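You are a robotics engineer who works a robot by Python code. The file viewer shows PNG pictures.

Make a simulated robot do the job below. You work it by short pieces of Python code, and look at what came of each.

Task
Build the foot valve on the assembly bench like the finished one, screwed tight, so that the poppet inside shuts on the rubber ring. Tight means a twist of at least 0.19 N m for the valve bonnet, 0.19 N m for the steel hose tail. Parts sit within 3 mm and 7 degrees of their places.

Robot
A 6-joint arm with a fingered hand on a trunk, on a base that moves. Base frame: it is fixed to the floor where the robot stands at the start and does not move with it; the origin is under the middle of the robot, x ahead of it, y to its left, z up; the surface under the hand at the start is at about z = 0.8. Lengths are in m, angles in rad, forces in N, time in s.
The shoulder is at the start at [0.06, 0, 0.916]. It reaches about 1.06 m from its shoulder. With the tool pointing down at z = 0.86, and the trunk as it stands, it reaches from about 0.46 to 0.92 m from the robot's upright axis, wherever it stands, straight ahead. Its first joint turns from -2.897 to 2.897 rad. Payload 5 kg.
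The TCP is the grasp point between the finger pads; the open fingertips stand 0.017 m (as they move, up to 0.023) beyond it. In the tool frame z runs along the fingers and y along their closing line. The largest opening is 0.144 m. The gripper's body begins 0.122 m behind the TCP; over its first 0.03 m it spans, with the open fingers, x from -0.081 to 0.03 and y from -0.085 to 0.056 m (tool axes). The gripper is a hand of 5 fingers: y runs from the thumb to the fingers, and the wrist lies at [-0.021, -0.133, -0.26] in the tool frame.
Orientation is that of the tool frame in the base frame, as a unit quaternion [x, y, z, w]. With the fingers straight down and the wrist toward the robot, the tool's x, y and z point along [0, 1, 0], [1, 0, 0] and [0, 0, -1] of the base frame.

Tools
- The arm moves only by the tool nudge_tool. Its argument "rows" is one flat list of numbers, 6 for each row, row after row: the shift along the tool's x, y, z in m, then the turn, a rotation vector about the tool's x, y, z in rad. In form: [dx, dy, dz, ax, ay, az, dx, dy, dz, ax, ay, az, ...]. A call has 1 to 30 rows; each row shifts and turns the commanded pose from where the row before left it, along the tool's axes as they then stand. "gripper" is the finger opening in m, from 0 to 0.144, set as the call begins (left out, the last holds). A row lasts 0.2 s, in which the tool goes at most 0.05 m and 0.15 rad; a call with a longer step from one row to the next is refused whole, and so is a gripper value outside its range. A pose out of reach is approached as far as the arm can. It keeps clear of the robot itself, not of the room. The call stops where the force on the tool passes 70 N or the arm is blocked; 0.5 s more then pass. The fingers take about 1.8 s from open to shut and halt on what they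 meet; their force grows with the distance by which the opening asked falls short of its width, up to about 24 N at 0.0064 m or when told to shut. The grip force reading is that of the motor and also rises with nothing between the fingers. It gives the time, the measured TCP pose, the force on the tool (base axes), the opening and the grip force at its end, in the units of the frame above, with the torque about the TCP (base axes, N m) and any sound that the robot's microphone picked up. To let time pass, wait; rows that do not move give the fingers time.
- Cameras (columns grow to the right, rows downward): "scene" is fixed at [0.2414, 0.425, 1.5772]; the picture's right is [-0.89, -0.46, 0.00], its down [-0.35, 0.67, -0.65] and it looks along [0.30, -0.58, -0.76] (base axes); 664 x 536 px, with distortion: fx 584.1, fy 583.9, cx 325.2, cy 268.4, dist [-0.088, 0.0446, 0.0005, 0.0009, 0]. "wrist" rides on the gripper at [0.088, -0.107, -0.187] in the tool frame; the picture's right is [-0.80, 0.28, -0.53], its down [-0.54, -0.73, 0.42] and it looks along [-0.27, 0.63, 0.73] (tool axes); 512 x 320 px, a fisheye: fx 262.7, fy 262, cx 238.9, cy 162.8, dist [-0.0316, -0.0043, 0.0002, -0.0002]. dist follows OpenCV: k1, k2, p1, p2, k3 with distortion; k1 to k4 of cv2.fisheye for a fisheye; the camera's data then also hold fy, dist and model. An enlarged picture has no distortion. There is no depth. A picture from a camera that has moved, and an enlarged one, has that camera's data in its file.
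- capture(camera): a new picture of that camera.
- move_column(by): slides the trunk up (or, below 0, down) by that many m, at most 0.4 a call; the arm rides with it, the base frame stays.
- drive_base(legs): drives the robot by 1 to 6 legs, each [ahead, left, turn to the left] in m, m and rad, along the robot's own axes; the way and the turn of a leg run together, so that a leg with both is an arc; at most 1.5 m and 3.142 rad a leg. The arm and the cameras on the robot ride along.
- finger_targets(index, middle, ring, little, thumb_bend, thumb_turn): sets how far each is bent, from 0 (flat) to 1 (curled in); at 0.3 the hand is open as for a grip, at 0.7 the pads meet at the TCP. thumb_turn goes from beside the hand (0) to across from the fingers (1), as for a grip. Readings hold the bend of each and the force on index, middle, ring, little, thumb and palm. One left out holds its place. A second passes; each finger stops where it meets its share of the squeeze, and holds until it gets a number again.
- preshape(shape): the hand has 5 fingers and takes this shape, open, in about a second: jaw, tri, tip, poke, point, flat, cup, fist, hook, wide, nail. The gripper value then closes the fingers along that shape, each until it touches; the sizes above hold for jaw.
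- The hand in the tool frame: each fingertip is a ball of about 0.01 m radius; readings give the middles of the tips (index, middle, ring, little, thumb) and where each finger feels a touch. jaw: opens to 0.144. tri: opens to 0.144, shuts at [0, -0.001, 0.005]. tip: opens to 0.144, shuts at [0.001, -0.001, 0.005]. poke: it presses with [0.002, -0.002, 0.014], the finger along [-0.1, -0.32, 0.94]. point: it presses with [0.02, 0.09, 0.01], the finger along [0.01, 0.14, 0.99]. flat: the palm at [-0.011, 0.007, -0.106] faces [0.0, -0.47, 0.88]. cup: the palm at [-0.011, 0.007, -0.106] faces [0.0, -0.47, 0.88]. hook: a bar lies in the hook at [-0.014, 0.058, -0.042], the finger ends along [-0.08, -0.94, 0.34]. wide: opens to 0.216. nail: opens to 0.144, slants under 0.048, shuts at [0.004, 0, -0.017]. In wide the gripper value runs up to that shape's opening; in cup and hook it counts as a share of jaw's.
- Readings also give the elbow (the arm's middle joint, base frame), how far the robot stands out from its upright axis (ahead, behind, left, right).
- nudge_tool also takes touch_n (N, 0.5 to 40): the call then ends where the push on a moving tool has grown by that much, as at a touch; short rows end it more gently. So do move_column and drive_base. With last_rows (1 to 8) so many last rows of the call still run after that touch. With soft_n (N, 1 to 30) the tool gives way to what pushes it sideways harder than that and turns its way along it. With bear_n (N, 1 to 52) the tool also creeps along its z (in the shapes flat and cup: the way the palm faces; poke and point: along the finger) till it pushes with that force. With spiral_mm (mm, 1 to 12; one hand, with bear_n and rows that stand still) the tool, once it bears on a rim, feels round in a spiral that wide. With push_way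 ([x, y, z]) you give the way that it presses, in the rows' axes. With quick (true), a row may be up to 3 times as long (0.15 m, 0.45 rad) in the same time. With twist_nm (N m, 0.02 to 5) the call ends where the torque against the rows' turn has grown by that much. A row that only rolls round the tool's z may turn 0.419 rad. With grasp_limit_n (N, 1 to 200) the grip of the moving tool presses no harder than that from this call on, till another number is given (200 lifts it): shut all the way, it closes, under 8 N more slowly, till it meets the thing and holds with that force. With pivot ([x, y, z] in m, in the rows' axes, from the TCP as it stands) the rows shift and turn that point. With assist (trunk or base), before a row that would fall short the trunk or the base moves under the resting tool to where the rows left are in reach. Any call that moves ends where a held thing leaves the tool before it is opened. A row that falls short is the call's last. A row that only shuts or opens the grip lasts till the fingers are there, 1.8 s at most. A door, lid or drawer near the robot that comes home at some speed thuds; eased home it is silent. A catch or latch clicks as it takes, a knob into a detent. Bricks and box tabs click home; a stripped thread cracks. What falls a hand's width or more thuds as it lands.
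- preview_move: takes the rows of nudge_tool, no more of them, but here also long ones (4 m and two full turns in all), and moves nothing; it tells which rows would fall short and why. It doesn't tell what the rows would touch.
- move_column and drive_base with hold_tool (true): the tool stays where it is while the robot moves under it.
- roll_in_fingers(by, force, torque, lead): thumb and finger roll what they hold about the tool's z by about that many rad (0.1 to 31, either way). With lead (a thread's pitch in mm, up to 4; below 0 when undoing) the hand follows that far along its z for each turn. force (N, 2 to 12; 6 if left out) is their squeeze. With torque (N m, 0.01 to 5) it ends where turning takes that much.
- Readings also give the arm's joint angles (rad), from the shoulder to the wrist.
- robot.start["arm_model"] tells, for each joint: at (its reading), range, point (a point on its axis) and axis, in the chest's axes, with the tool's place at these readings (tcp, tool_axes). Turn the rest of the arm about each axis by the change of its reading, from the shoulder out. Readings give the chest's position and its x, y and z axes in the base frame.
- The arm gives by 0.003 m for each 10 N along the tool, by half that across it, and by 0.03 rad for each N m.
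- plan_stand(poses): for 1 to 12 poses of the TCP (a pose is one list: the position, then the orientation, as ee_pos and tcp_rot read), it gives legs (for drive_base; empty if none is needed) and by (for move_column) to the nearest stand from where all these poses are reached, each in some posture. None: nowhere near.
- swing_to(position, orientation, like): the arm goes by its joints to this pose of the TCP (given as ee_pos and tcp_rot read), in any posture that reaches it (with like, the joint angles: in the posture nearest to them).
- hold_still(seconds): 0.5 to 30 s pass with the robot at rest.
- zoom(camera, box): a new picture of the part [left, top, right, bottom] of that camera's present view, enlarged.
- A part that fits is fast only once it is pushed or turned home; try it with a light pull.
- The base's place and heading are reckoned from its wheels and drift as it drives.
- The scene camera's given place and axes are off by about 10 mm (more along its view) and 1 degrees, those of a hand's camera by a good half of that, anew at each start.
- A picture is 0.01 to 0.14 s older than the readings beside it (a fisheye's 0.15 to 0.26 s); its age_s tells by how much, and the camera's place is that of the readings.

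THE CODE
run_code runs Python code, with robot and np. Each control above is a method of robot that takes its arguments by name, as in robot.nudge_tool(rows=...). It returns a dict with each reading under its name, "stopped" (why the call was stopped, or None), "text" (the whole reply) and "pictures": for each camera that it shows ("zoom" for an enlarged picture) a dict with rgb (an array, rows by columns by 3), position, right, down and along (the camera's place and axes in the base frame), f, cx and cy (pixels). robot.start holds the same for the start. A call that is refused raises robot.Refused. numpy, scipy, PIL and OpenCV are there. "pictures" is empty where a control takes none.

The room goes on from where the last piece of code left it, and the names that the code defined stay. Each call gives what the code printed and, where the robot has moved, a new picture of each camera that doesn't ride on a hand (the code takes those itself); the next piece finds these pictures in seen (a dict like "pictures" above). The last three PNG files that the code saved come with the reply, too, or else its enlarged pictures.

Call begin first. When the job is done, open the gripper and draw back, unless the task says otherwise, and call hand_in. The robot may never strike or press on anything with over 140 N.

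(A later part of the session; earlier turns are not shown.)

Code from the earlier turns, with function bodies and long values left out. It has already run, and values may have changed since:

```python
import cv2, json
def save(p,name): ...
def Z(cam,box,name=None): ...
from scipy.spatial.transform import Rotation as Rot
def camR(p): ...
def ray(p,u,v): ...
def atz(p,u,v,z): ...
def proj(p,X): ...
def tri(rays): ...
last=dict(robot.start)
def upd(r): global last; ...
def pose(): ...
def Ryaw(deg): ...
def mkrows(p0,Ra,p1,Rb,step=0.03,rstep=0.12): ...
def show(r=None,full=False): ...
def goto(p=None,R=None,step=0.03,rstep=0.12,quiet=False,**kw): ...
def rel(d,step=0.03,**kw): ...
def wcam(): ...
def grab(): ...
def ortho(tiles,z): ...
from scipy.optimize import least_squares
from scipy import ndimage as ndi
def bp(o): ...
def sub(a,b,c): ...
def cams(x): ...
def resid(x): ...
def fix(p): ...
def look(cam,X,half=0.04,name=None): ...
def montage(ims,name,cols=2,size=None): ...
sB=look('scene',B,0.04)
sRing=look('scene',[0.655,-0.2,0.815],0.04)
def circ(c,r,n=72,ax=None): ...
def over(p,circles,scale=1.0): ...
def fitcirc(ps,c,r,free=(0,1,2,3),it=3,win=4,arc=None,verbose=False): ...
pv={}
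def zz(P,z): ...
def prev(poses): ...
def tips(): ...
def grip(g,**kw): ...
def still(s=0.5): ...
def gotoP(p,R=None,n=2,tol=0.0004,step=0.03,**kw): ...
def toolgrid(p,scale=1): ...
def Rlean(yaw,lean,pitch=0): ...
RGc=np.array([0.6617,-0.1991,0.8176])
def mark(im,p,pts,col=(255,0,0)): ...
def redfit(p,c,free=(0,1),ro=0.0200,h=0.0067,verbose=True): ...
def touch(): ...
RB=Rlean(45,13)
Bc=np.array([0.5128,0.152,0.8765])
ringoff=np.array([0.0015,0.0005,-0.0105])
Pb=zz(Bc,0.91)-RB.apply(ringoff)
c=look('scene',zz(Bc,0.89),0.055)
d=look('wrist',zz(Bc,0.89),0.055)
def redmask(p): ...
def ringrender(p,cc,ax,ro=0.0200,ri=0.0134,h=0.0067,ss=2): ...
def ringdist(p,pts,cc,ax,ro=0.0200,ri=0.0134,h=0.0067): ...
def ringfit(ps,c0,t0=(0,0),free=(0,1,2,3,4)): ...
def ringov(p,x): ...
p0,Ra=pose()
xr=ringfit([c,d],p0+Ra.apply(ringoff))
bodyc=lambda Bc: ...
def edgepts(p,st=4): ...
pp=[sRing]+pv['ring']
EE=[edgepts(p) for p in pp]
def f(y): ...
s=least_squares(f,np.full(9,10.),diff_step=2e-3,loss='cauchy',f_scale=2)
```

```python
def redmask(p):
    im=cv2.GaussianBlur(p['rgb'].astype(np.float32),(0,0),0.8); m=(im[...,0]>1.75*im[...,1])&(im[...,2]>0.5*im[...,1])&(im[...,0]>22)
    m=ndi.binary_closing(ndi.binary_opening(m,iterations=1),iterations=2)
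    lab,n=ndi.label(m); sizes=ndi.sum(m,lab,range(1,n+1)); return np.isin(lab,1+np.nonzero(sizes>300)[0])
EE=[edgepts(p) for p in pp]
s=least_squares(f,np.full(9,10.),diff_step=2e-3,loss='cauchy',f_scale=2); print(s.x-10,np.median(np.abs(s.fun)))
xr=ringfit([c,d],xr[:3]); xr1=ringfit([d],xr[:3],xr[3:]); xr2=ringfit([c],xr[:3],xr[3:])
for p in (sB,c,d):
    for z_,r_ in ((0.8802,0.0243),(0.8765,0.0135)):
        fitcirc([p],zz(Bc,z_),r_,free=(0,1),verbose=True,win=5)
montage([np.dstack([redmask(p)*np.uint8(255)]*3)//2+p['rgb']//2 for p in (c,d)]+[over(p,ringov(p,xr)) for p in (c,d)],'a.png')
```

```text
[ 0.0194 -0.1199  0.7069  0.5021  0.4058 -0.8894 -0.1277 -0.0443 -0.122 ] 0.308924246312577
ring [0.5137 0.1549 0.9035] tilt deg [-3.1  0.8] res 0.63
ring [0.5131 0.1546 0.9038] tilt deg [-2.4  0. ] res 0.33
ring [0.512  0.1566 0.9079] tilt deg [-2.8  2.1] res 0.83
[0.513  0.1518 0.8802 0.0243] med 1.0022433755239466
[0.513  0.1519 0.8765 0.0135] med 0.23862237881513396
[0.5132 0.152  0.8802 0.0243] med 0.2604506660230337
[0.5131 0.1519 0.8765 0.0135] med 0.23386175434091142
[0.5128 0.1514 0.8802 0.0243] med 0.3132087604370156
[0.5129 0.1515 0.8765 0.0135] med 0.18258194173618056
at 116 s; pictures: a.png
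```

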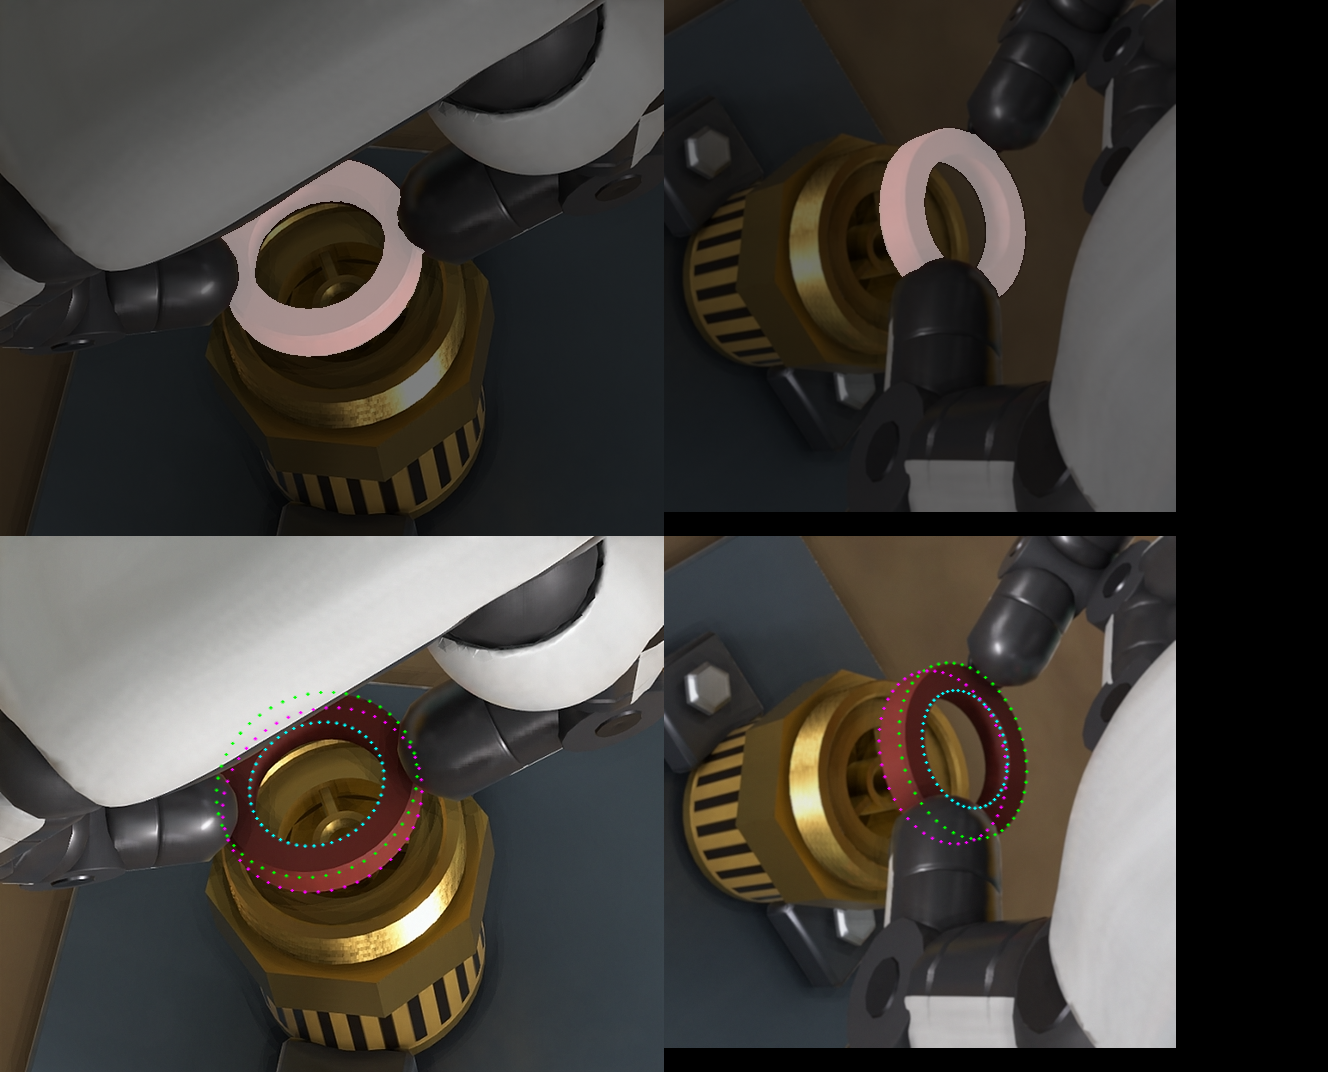

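```python
Bc=np.array([0.5130,0.1519,0.8765])
def move(d=(0,0,0),rv=(0,0,0),about=None,step=0.004,rstep=0.03,**kw):
    """relative move in base axes; rotation vector rv about the point `about`"""
    p0,Ra=pose(); Q=Rot.from_rotvec(rv); ab=p0 if about is None else np.array(about)
    return goto(ab+Q.apply(p0-ab)+np.array(d),Q*Ra,step=step,rstep=rstep,**kw)
def seering():
    global c,d,xr
    p0,Ra=pose()
    c=look('scene',zz(Bc,0.885),0.045); d=look('wrist',zz(Bc,0.885),0.045)
    xr=ringfit([c,d],p0+Ra.apply(ringoff),xr[3:])
    b=fitcirc([d],zz(Bc,0.8802),0.0243,free=(0,1),verbose=True,win=5)
    ringfit([d],xr[:3],xr[3:],free=(0,1))
    montage([c,d]+[over(p,ringov(p,xr)+[(zz(Bc,0.8802),0.0243),(zz(Bc,0.8802),0.0213)]) for p in (c,d)],'a.png')
p0,Ra=pose(); ringoff=Ra.inv().apply(xr[:3]-p0); print(ringoff)
move([Bc[0]-xr[0],Bc[1]-xr[1],0.892-xr[2]],rv=[-xr[3],-xr[4]*0.5,0],about=xr[:3]); touch(); still()
seering()
```

```text
[ 0.0029  0.0018 -0.0058]
t116.7 pos [0.5136 0.1476 0.8873] rot [-9.6 -6.8 44.1] F [-1.4, -0.8, 0.4] T [0.05, -0.03, -0.01] w 0.0321 gf 5.4 ff [4.0, 0.0, 0.0, 0.0, 3.9, 0.0]  
touch: [[0.005, 0.0201, -0.0066], -, -, -, [0.0012, -0.0205, -0.0069]]
ring [0.5118 0.1516 0.8948] tilt deg [-0.1  1.3] res 0.77
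[0.5128 0.152  0.8802 0.0243] med 0.25104814356108013
ring [0.5118 0.1517 0.8948] tilt deg [-0.1  1.3] res 0.37
at 117 s; pictures: scene, a.png
```

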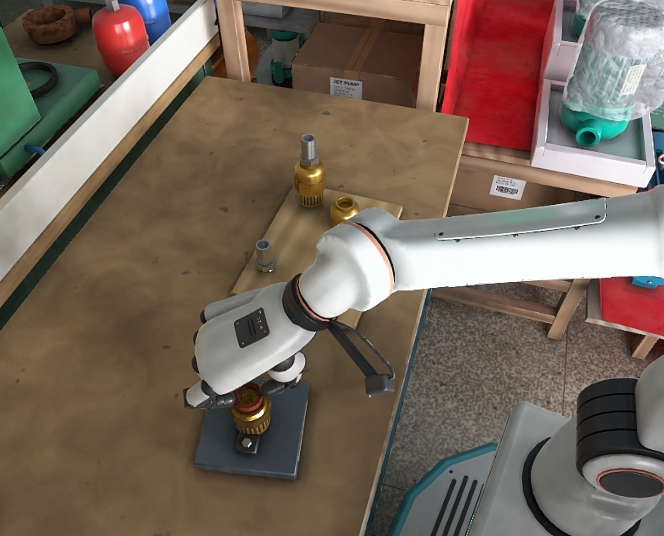

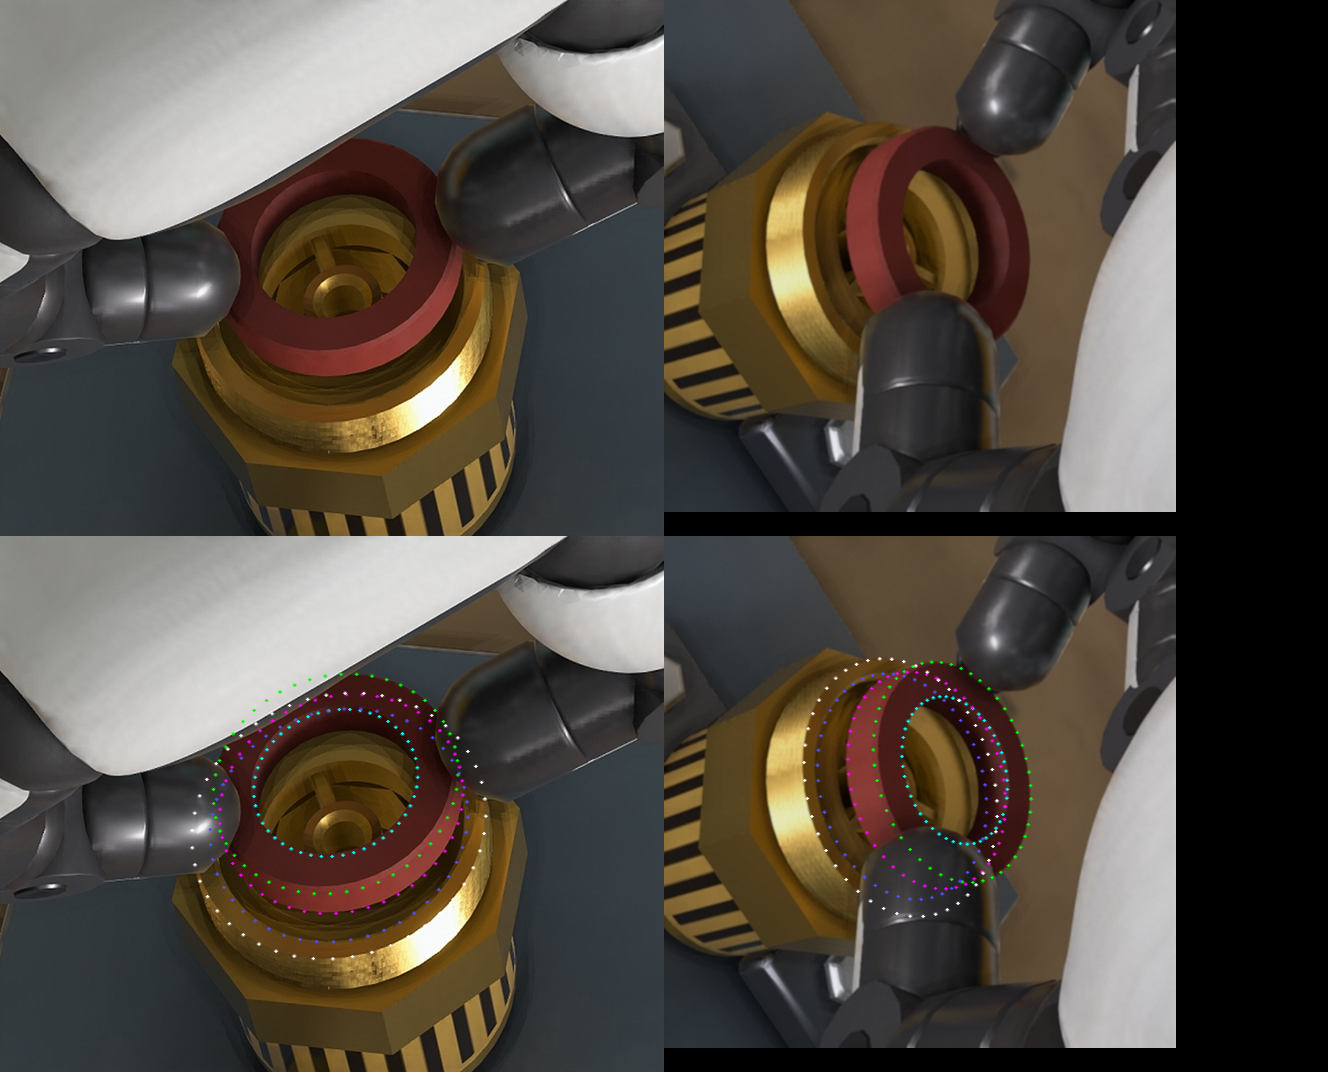

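```python
move([0.0006,0.0005,-0.005],step=0.002,touch_n=2.5); touch(); still()
seering()
```

```text
t118.1 pos [0.5144 0.1475 0.8837] rot [-9.7 -6.7 44. ] F [-0.1, -0.1, -0.1] T [0.0, -0.01, 0.0] w 0.0322 gf 4.9 ff [4.5, 0.0, 0.0, 0.0, 4.4, 0.1]  
touch: [[0.0032, 0.0201, -0.0071], -, -, -, [0.0014, -0.0202, -0.0067]]
ring [0.5118 0.1529 0.8915] tilt deg [-0.3  0.4] res 0.64
[0.5137 0.1524 0.8802 0.0243] med 0.3027155867430059
ring [0.5118 0.153  0.8915] tilt deg [-0.3  0.4] res 0.35
at 119 s; pictures: scene, a.png
```

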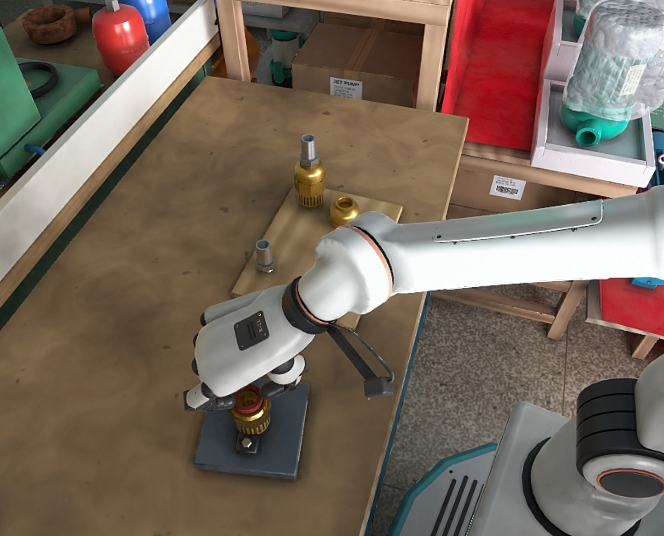

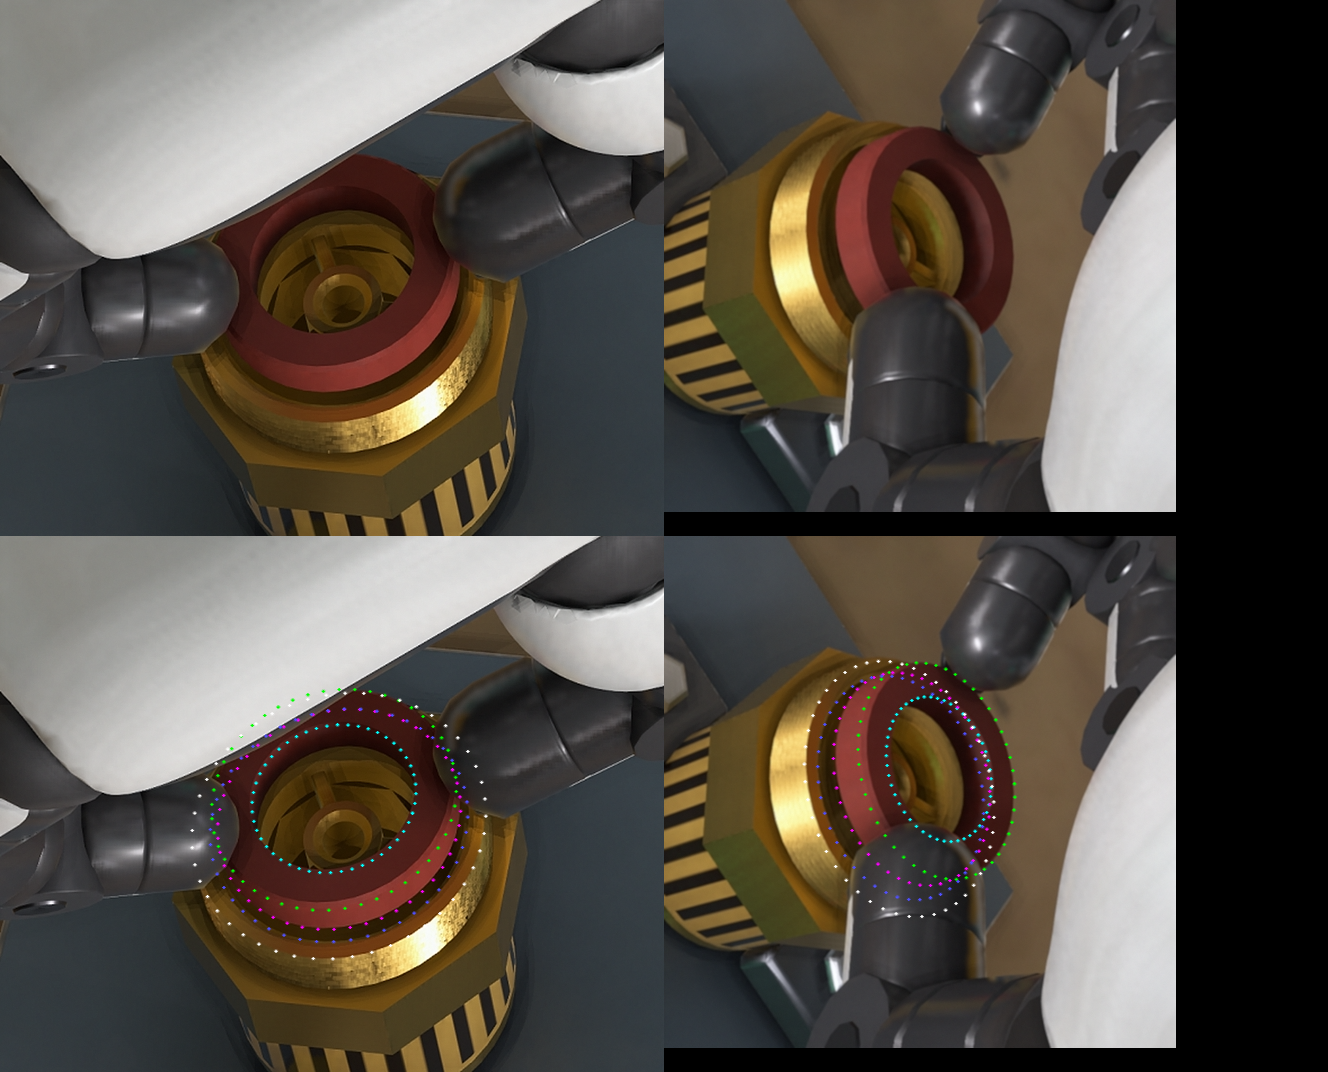

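```python
import functools
ringdist.__defaults__=(0.0200,0.0133,0.0073)
def anchor(p):
    b=fitcirc([p],zz(Bc,0.8802),0.0243,free=(0,1),win=6); q=dict(p); q['position']=p['position']+np.r_[Bc[:2]-b[:2],0]; print('anchor',Bc[:2]-b[:2]); return q
d2=anchor(d); c2=anchor(c)
xr=ringfit([c2,d2],xr[:3],xr[3:]); ringfit([d2],xr[:3],xr[3:]); ringfit([c2],xr[:3],xr[3:])
```

```text
anchor [-0.0007 -0.0005]
anchor [-0.0001  0.0001]
ring [0.5123 0.1524 0.8907] tilt deg [-0.3  0.5] res 0.59
ring [0.5115 0.1524 0.8915] tilt deg [0.1 1.6] res 0.33
ring [0.5117 0.153  0.8923] tilt deg [0.  0.4] res 1.12
at 119 s; pictures: none, as the robot has not moved
```

```python
move([0.0005,-0.0004,-0.002],step=0.001,touch_n=2.5); touch()
r=move([0,0,-0.007],step=0.001,touch_n=2.0); touch(); still(); show()
seering()
```

```text
t119.4 pos [0.5155 0.147  0.8815] rot [-9.7 -6.8 44.2] F [-0.5, -0.5, -1.4] T [-0.01, 0.02, -0.02] w 0.0322 gf 5.2 ff [4.4, 0.0, 0.0, 0.1, 4.4, 0.0]  
touch: [[0.0044, 0.0195, -0.0068], -, -, -, [0.0006, -0.0195, -0.0079]]
t120.8 pos [0.5152 0.148  0.8784] rot [-9.6 -6.8 44.1] F [0.2, -0.2, 0.9] T [0.03, 0.04, -0.01] w 0.0325 gf 4.6 ff [4.9, 0.0, 0.1, 0.1, 4.8, 0.0] STOP stopped in row 4: the force on the tool changed by as much as was asked; the commanded pose now lies on the row's line, as far along as the tool got
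touch: [[0.0041, 0.02, -0.0069], -, -, -, [0.0013, -0.0203, -0.0085]]
t121.3 pos [0.5152 0.1479 0.8784] rot [-9.6 -6.8 44.1] F [1.9, -0.5, 2.6] T [0.04, -0.01, 0.0] w 0.0325 gf 5.1 ff [5.0, 0.0, 0.1, 0.1, 4.8, 0.0]  
ring [0.5127 0.1528 0.8866] tilt deg [-1.9 -1. ] res 0.77
[0.5125 0.1518 0.8802 0.0243] med 0.3348034910216231
ring [0.5127 0.1527 0.8866] tilt deg [-1.9 -1. ] res 0.34
at 121 s; pictures: scene, a.png
```

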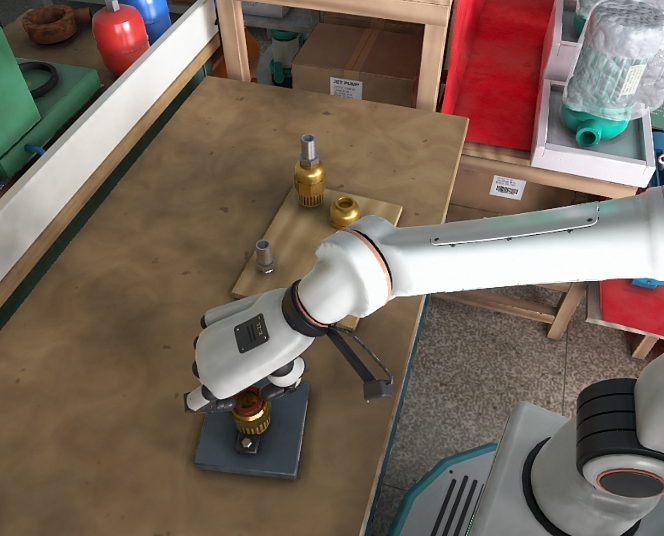

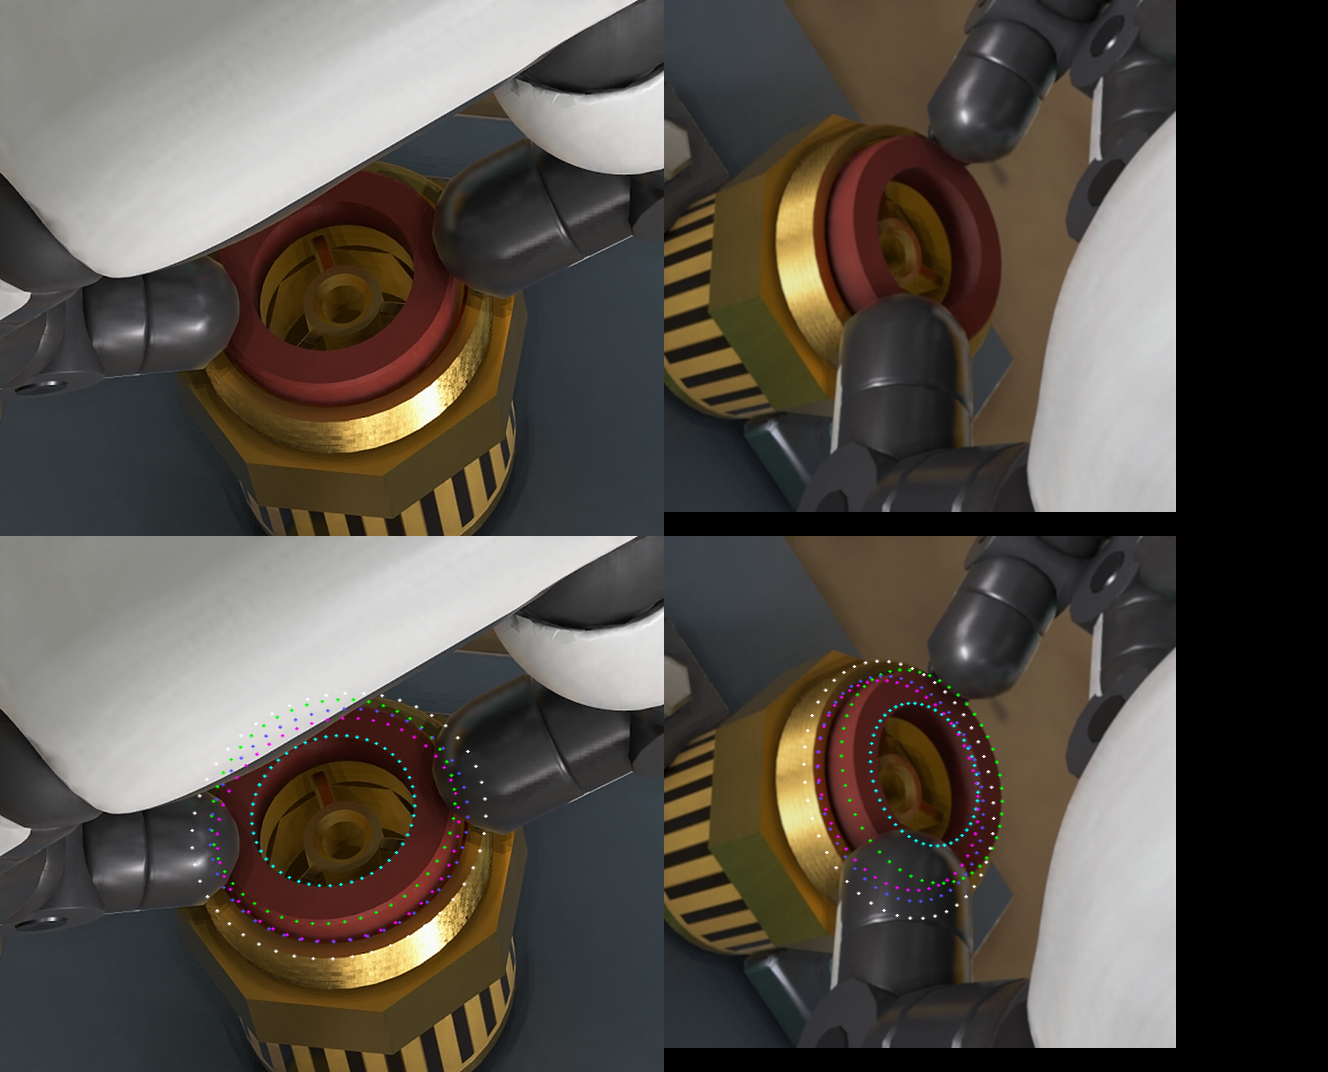

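```python
move([0.0002,-0.0009,0.0],step=0.001); touch()
r=move([0,0,-0.003],step=0.0007,touch_n=2.5); touch(); still(1.0); show(); print(last['mean force'])
seering()
```

```text
t121.8 pos [0.5152 0.149  0.878 ] rot [-9.6 -6.9 44.2] F [-0.2, -0.7, 0.1] T [0.06, 0.01, -0.02] w 0.0325 gf 4.3 ff [4.4, 0.1, 0.0, 0.1, 4.4, 0.0]  
touch: [[0.0044, 0.0201, -0.0064], -, -, -, [-0.0008, -0.0195, -0.0087]]
t123.2 pos [0.5155 0.1491 0.8777] rot [-9.6 -6.9 44.2] F [0.0, -0.5, 0.0] T [0.03, -0.01, 0.01] w 0.0323 gf 5.5 ff [4.2, 0.0, 0.0, 0.1, 4.3, 0.1] STOP stopped in row 4: the force on the tool changed by as much as was asked; the commanded pose now lies on the row's line, as far along as the tool got
touch: [[0.0035, 0.0201, -0.0067], -, -, -, [0.0001, -0.02, -0.0079]]
t124.2 pos [0.5156 0.149  0.8777] rot [-9.6 -6.9 44.2] F [-0.2, 0.7, -0.2] T [-0.01, 0.01, 0.0] w 0.0323 gf 5.4 ff [4.2, 0.0, 0.0, 0.1, 4.2, 0.0]  
[-0.51, 0.2, 0.51]
ring [0.5123 0.1526 0.8873] tilt deg [-0.5  0.5] res 0.98
[0.5137 0.1533 0.8802 0.0243] med 0.46957425867728975
ring [0.5124 0.1532 0.8873] tilt deg [-0.5  0.5] res 0.41
at 124 s; pictures: scene, a.png
```

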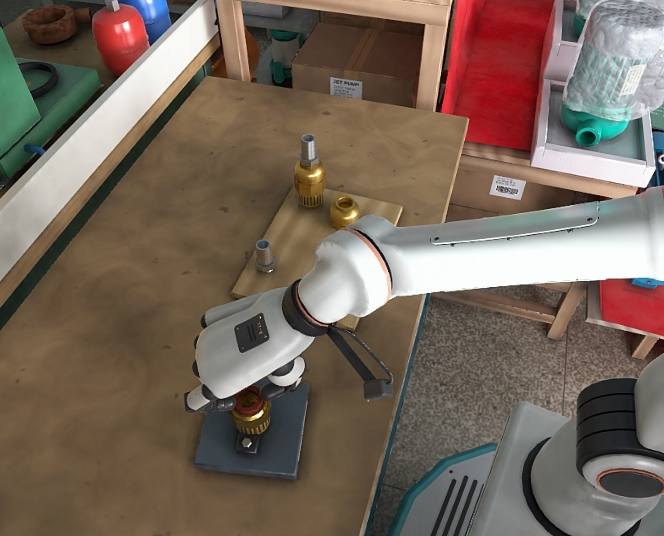

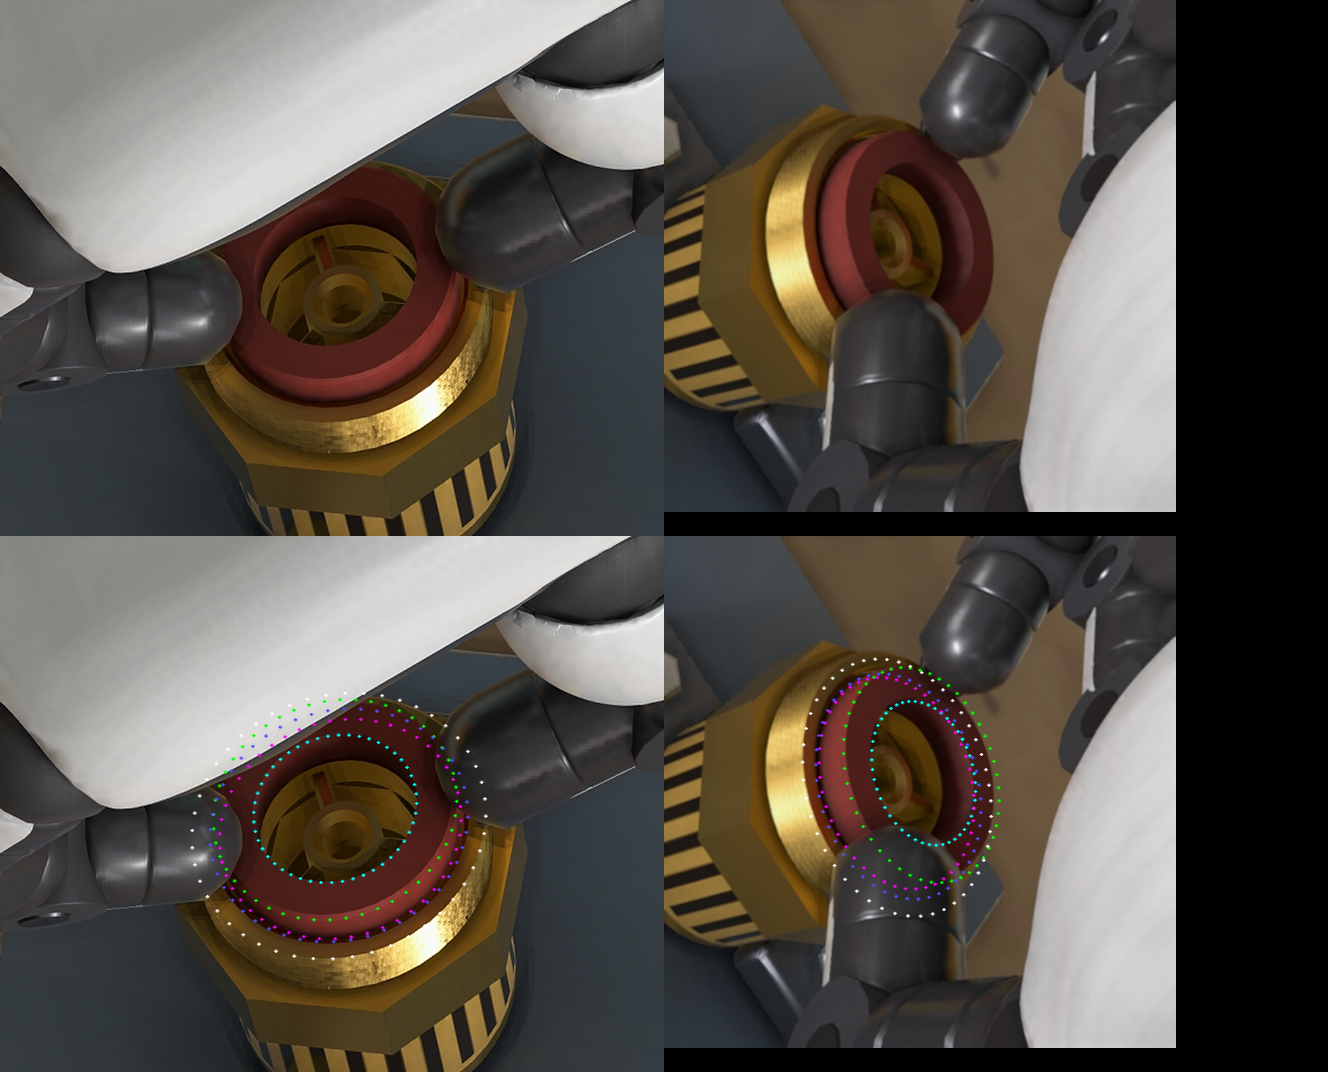

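```python
def down_way():
    return [float(v) for v in pose()[1].inv().apply([0,0,-1.])]
r=upd(robot.nudge_tool(rows=[0]*48,bear_n=3,push_way=down_way())); show(); touch(); print(last.get('mean force'))
seering(); xr=ringfit([anchor(c),anchor(d)],xr[:3],xr[3:])
```

```text
t125.9 pos [0.5154 0.1479 0.8767] rot [-9.6 -6.8 44.1] F [-0.4, -2.2, 3.6] T [0.02, 0.06, 0.0] w 0.0326 gf 5.1 ff [4.3, 0.0, 0.1, 0.0, 6.3, 0.1]  
touch: [[0.0043, 0.0203, -0.008], -, -, -, [0.0035, -0.0204, -0.0079]]
[-0.77, -1.05, 2.62]
ring [0.5128 0.153  0.8868] tilt deg [0.9 2.2] res 1.1
[0.5129 0.1519 0.8802 0.0243] med 0.17257000145343815
ring [0.5128 0.1535 0.8868] tilt deg [0.9 2.2] res 0.5
anchor [-0.0001  0.    ]
anchor [-0.0007 -0.0014]
ring [0.5133 0.1524 0.8855] tilt deg [-0.9  1.2] res 0.5
at 126 s; pictures: scene, a.png
```

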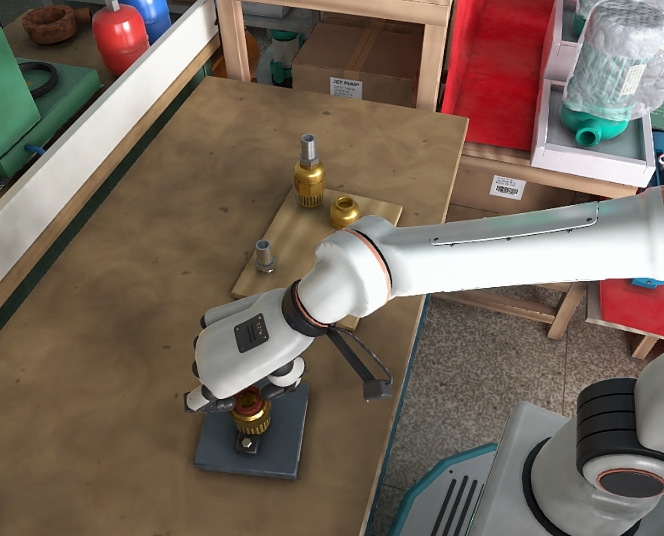

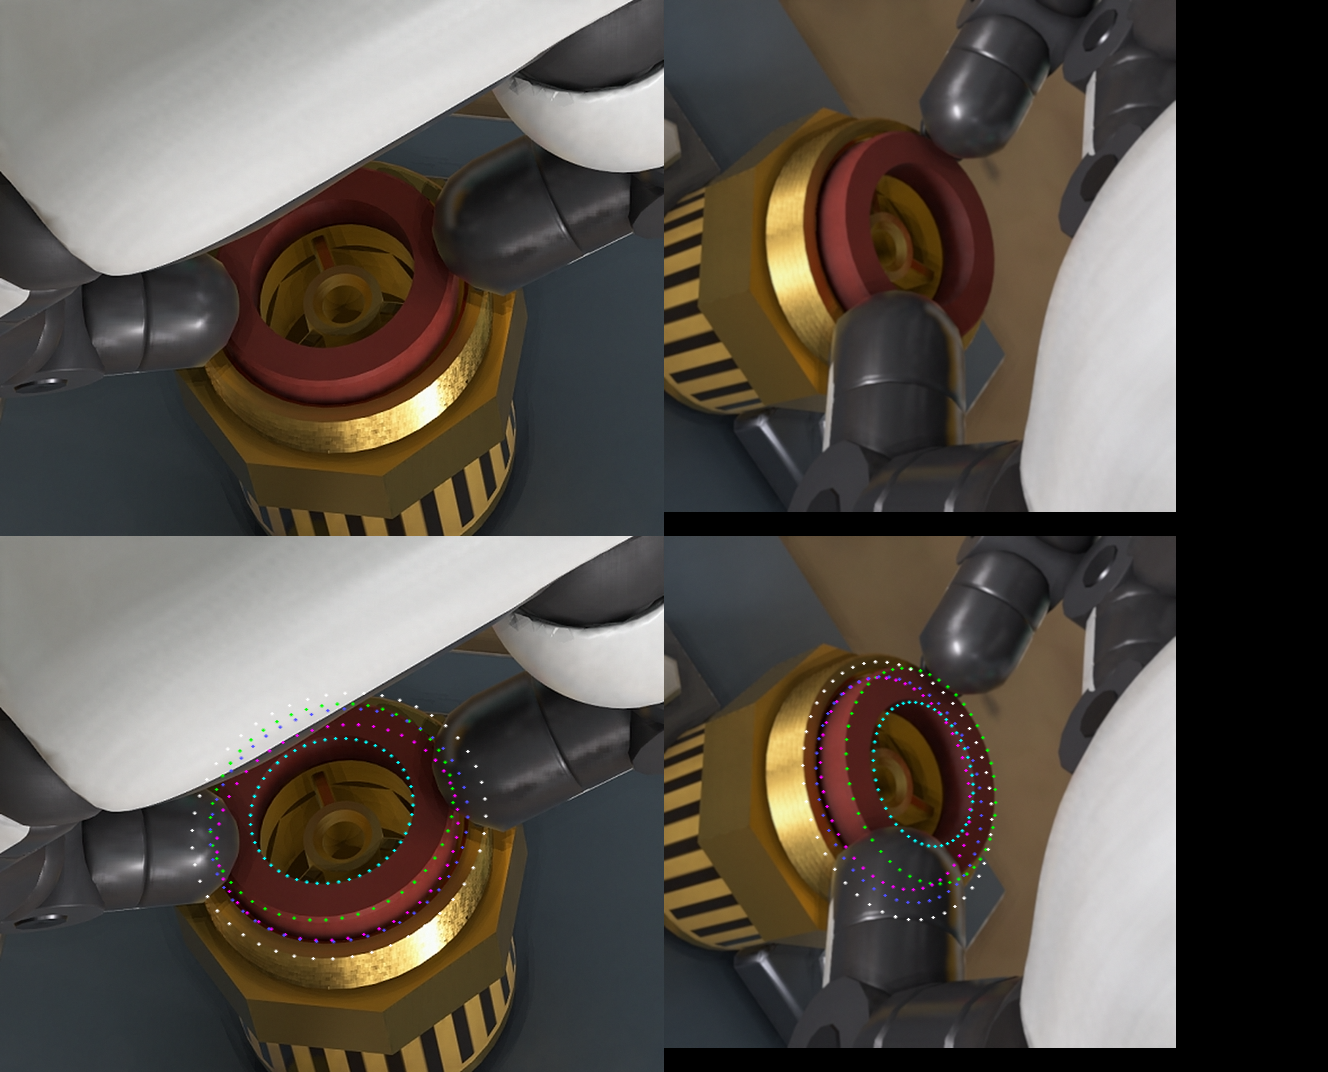

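```python
move([0,0,0.0007],step=0.001)
grip(0.046); show(); touch()
move([0,0,0.05],step=0.008); touch()
goto([0.54,0.13,0.95],Ryaw(0)); still()
c=look('scene',zz(Bc,0.88),0.04); d=look('wrist',zz(Bc,0.88),0.04)
xr=ringfit([anchor(c),anchor(d)],zz(Bc,0.884))
montage([c,d]+[over(p,ringov(p,xr)+[(zz(Bc,0.8802),0.0243),(zz(Bc,0.8802),0.0213)]) for p in (c,d)],'a.png')
```

```text
t126.3 pos [0.515  0.1479 0.8768] rot [-9.6 -6.8 44.1] F [0.0, -1.0, 0.6] T [0.02, 0.0, 0.02] w 0.0326 gf 5.1 ff [4.6, 0.1, 0.0, 0.0, 4.3, 0.0]  
t127.8 pos [0.5152 0.1483 0.8775] rot [-9.5 -6.8 44.2] F [-1.2, 0.1, -0.5] T [-0.02, 0.0, 0.02] w 0.0443 gf 0.1 ff [0.1, 0.0, 0.0, 0.0, 0.1, 0.0]  
t129.7 pos [0.5139 0.1453 0.9269] rot [-9.7 -7.  44. ] F [-0.3, 0.3, 0.4] T [0.02, 0.03, 0.01] w 0.0443 gf 0.1 ff [0.1, 0.0, 0.0, 0.0, 0.0, 0.0]  
t131.6 pos [0.5417 0.1332 0.9506] rot [ 0.   0.  -0.2] F [0.2, 0.2, -0.6] T [-0.03, 0.01, -0.05] w 0.0448 gf 0.0 ff [0.0, 0.1, 0.0, 0.0, 0.1, 0.0]  
anchor [-0.0001 -0.    ]
anchor [-0.0001 -0.0003]
ring [0.5127 0.1522 0.8853] tilt deg [ 0.3 -0.5] res 0.62
at 132 s; pictures: scene, a.png
```

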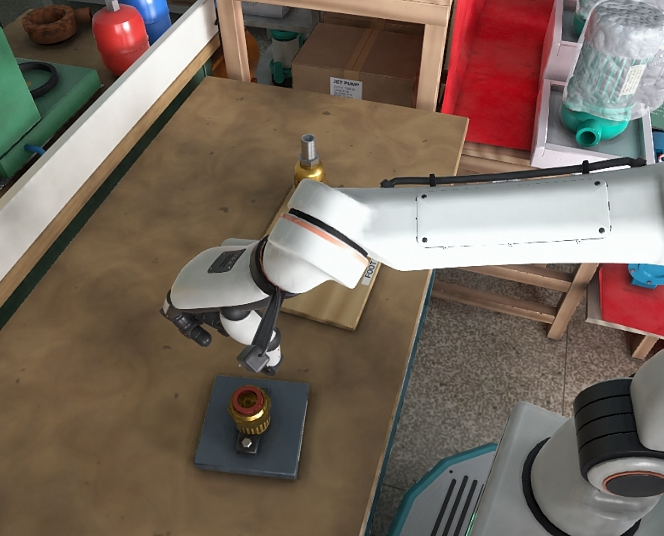

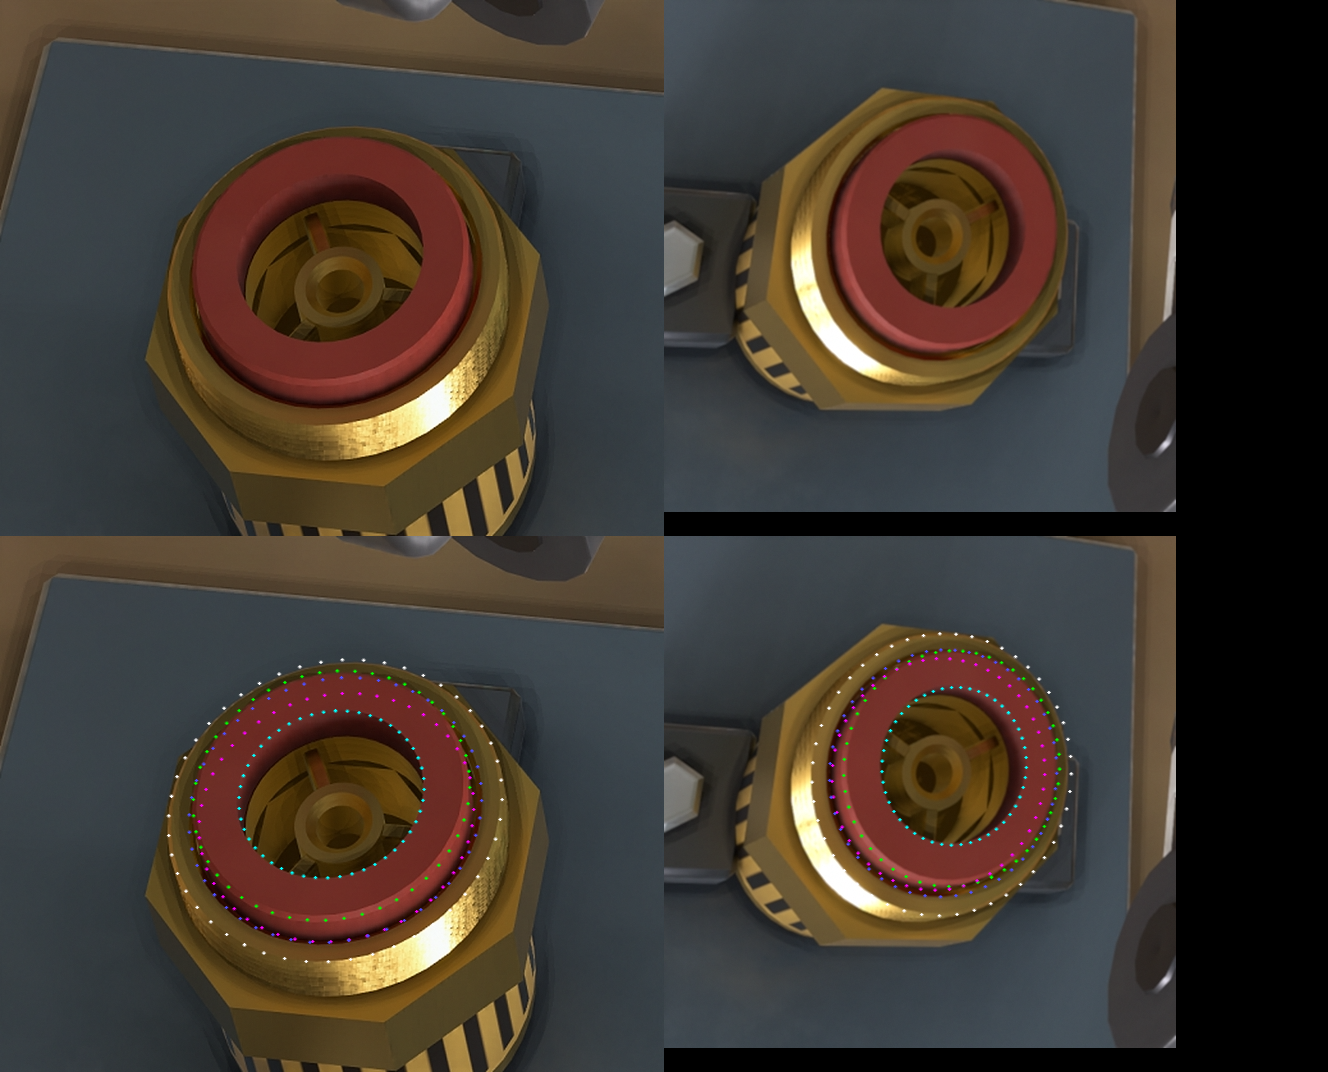

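```python
goto([0.54,0.0,0.98],Ryaw(25))
upd(robot.preshape(shape='tip')); grip(0.04); grip(0.028); print(last['grip_width'],last['fingertips'])
RP=Ryaw(35)
PKc=np.array([0.538,-0.182,0.856])
goto(zz(PKc,0.96),RP); goto(zz(PKc,0.89),RP,step=0.012); still()
def seepop(X,half=0.045):
    global c,d
    c=look('scene',X,half); d=look('wrist',X,half)
seepop(zz(PKc,0.86))
for p in (c,d): fitcirc([p],zz(PKc,0.8406),0.019,free=(0,1),win=8,verbose=True)
print(tips())
montage([mark(over(p,[(zz(PKc,0.8406),0.019),(PKc,0.005)]),p,tips()) for p in (c,d)],'a.png')
```

```text
t133.5 pos [ 0.5405 -0.0009  0.981 ] rot [ 0.5 -0.2 25.3] F [0.1, -1.1, 0.4] T [0.05, 0.01, -0.02] w 0.0448 gf 0.1 ff [0.2, 0.0, 0.0, 0.1, 0.0, 0.0]  
0.0311 [[0.0003, 0.024, 0.0053], [-0.0125, -0.0058, -0.0676], [-0.035, -0.0093, -0.079], [-0.0517, -0.0113, -0.0876], [0.0, -0.0247, 0.0035]]
t139.9 pos [ 0.5374 -0.1817  0.9557] rot [ 0.1  0.1 35.2] F [-0.9, 0.0, 0.1] T [0.02, 0.0, -0.01] w 0.0295 gf 0.0 ff [0.0, 0.0, 0.0, 0.1, 0.0, 0.0]  
t141.6 pos [ 0.5367 -0.1837  0.8937] rot [ 0.2  0.2 34.7] F [-0.1, -0.1, 0.1] T [-0.02, -0.01, 0.01] w 0.0295 gf 0.1 ff [0.0, 0.0, 0.1, 0.0, 0.0, 0.0]  
[ 0.5381 -0.1816  0.8406  0.019 ] med 0.24040304772918653
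[ 0.5369 -0.1829  0.8406  0.019 ] med 1.1147637557036423
(array([ 0.5562, -0.1698,  0.8887]), array([ 0.5164, -0.1978,  0.8905]))
at 142 s; pictures: scene, a.png
```

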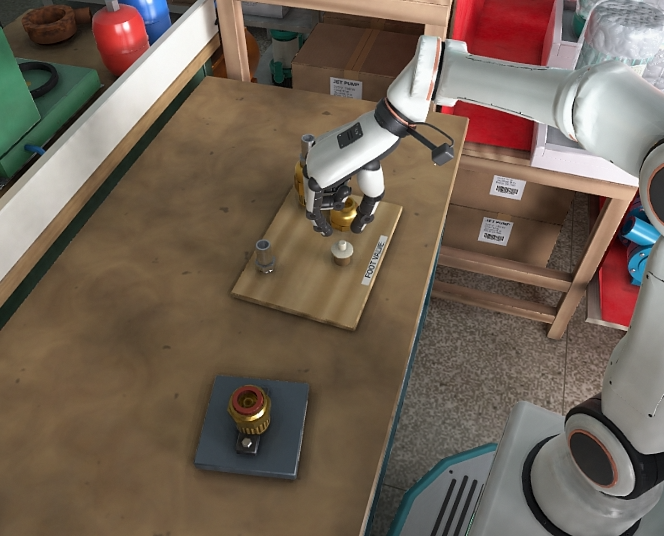

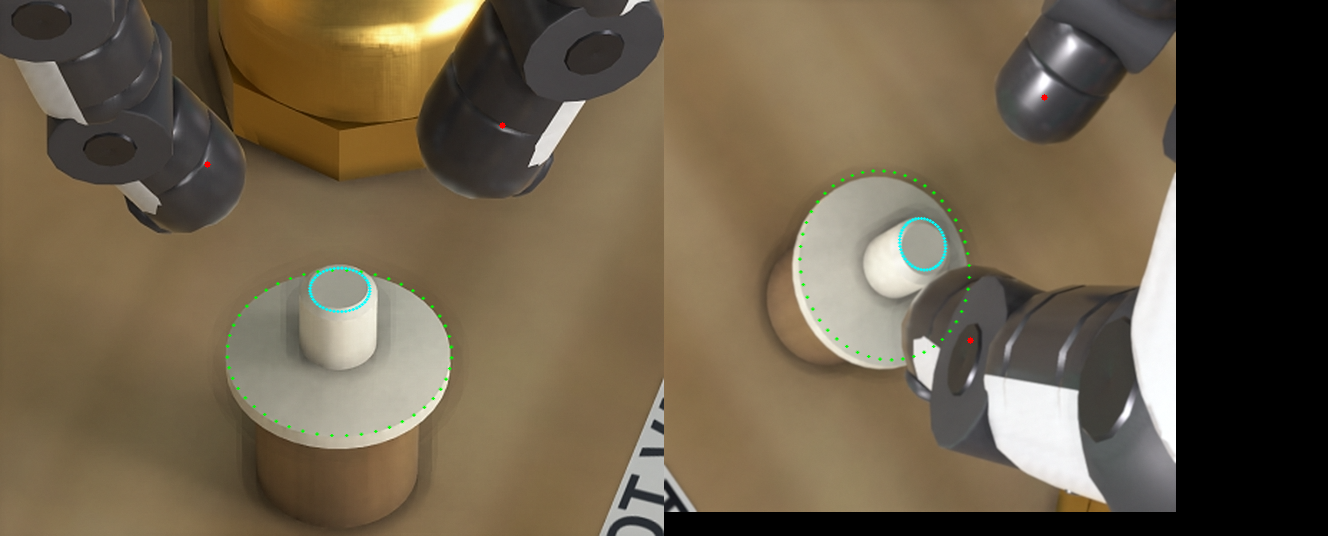

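```python
move([0.001,0.0012,0.867-pose()[0][2]],step=0.005,touch_n=3); still()
seepop(zz(PKc,0.855),0.04)
def popmeas():
    p0,Ra=pose(); out=[]
    for p in (c,d):
        k=fitcirc([p],PKc,0.005,free=(0,1),win=8,verbose=True); out.append(k[:3]); print(' knob in tool',Ra.inv().apply(k[:3]-p0))
    montage([mark(over(p,[(zz(k,0.8406),0.019),(k,0.005)]),p,tips()) for p,k in zip((c,d),out)],'a.png'); return out
popmeas(); print(last['fingertips'])
```

```text
t143.8 pos [ 0.5406 -0.1805  0.8662] rot [ 0.2  0.2 34.7] F [0.4, 0.7, -0.2] T [-0.03, 0.0, -0.02] w 0.0295 gf 0.1 ff [0.0, 0.0, 0.0, 0.0, 0.0, 0.0]  
[ 0.5385 -0.1826  0.856   0.005 ] med 0.23410401946695578
 knob in tool [-0.0005 -0.0027  0.0104]
[ 0.5382 -0.1817  0.856   0.005 ] med 0.4984959376678032
 knob in tool [ 0.0003 -0.0025  0.0104]
[[0.0003, 0.024, 0.0053], [-0.0125, -0.0058, -0.0676], [-0.0346, -0.01, -0.0782], [-0.0517, -0.0113, -0.0876], [0.0, -0.0247, 0.0035]]
at 144 s; pictures: scene, a.png
```

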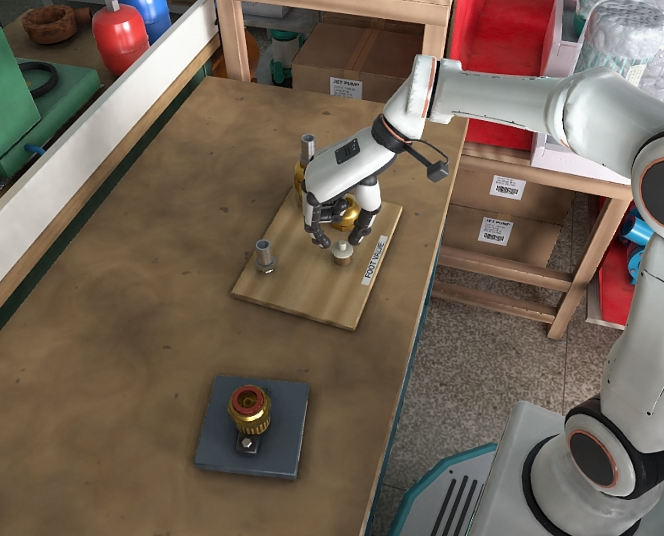

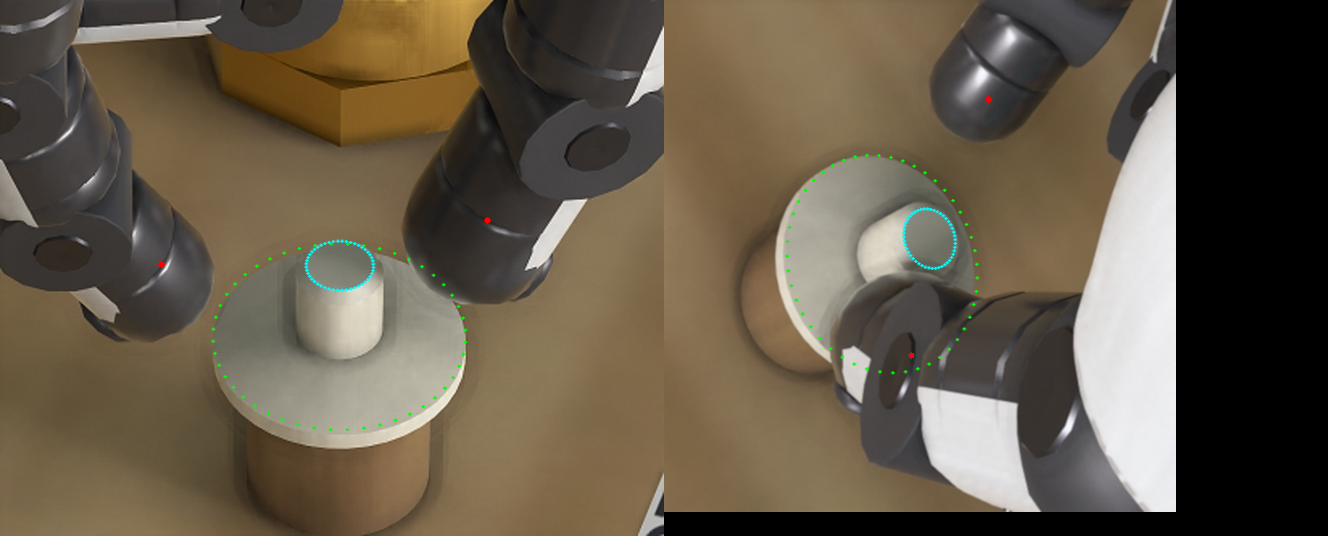

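```python
p0,Ra=pose()
move(Ra.apply([-0.0004,-0.0035,0.0035]),step=0.002,touch_n=3); still()
seepop(zz(PKc,0.855),0.04); popmeas()
```

```text
t145.2 pos [ 0.5373 -0.1844  0.8644] rot [ 0.1 -0.1 34.7] F [-0.3, 0.6, 0.0] T [0.01, -0.02, -0.01] w 0.0295 gf 0.0 ff [0.1, 0.1, 0.0, 0.0, 0.0, 0.0]  
[ 0.5385 -0.1826  0.856   0.005 ] med 0.24686719449402147
 knob in tool [0.0007 0.002  0.0084]
[ 0.5386 -0.1823  0.856   0.005 ] med 0.25606689406278005
 knob in tool [0.0009 0.0023 0.0084]
at 146 s; pictures: scene, a.png
```

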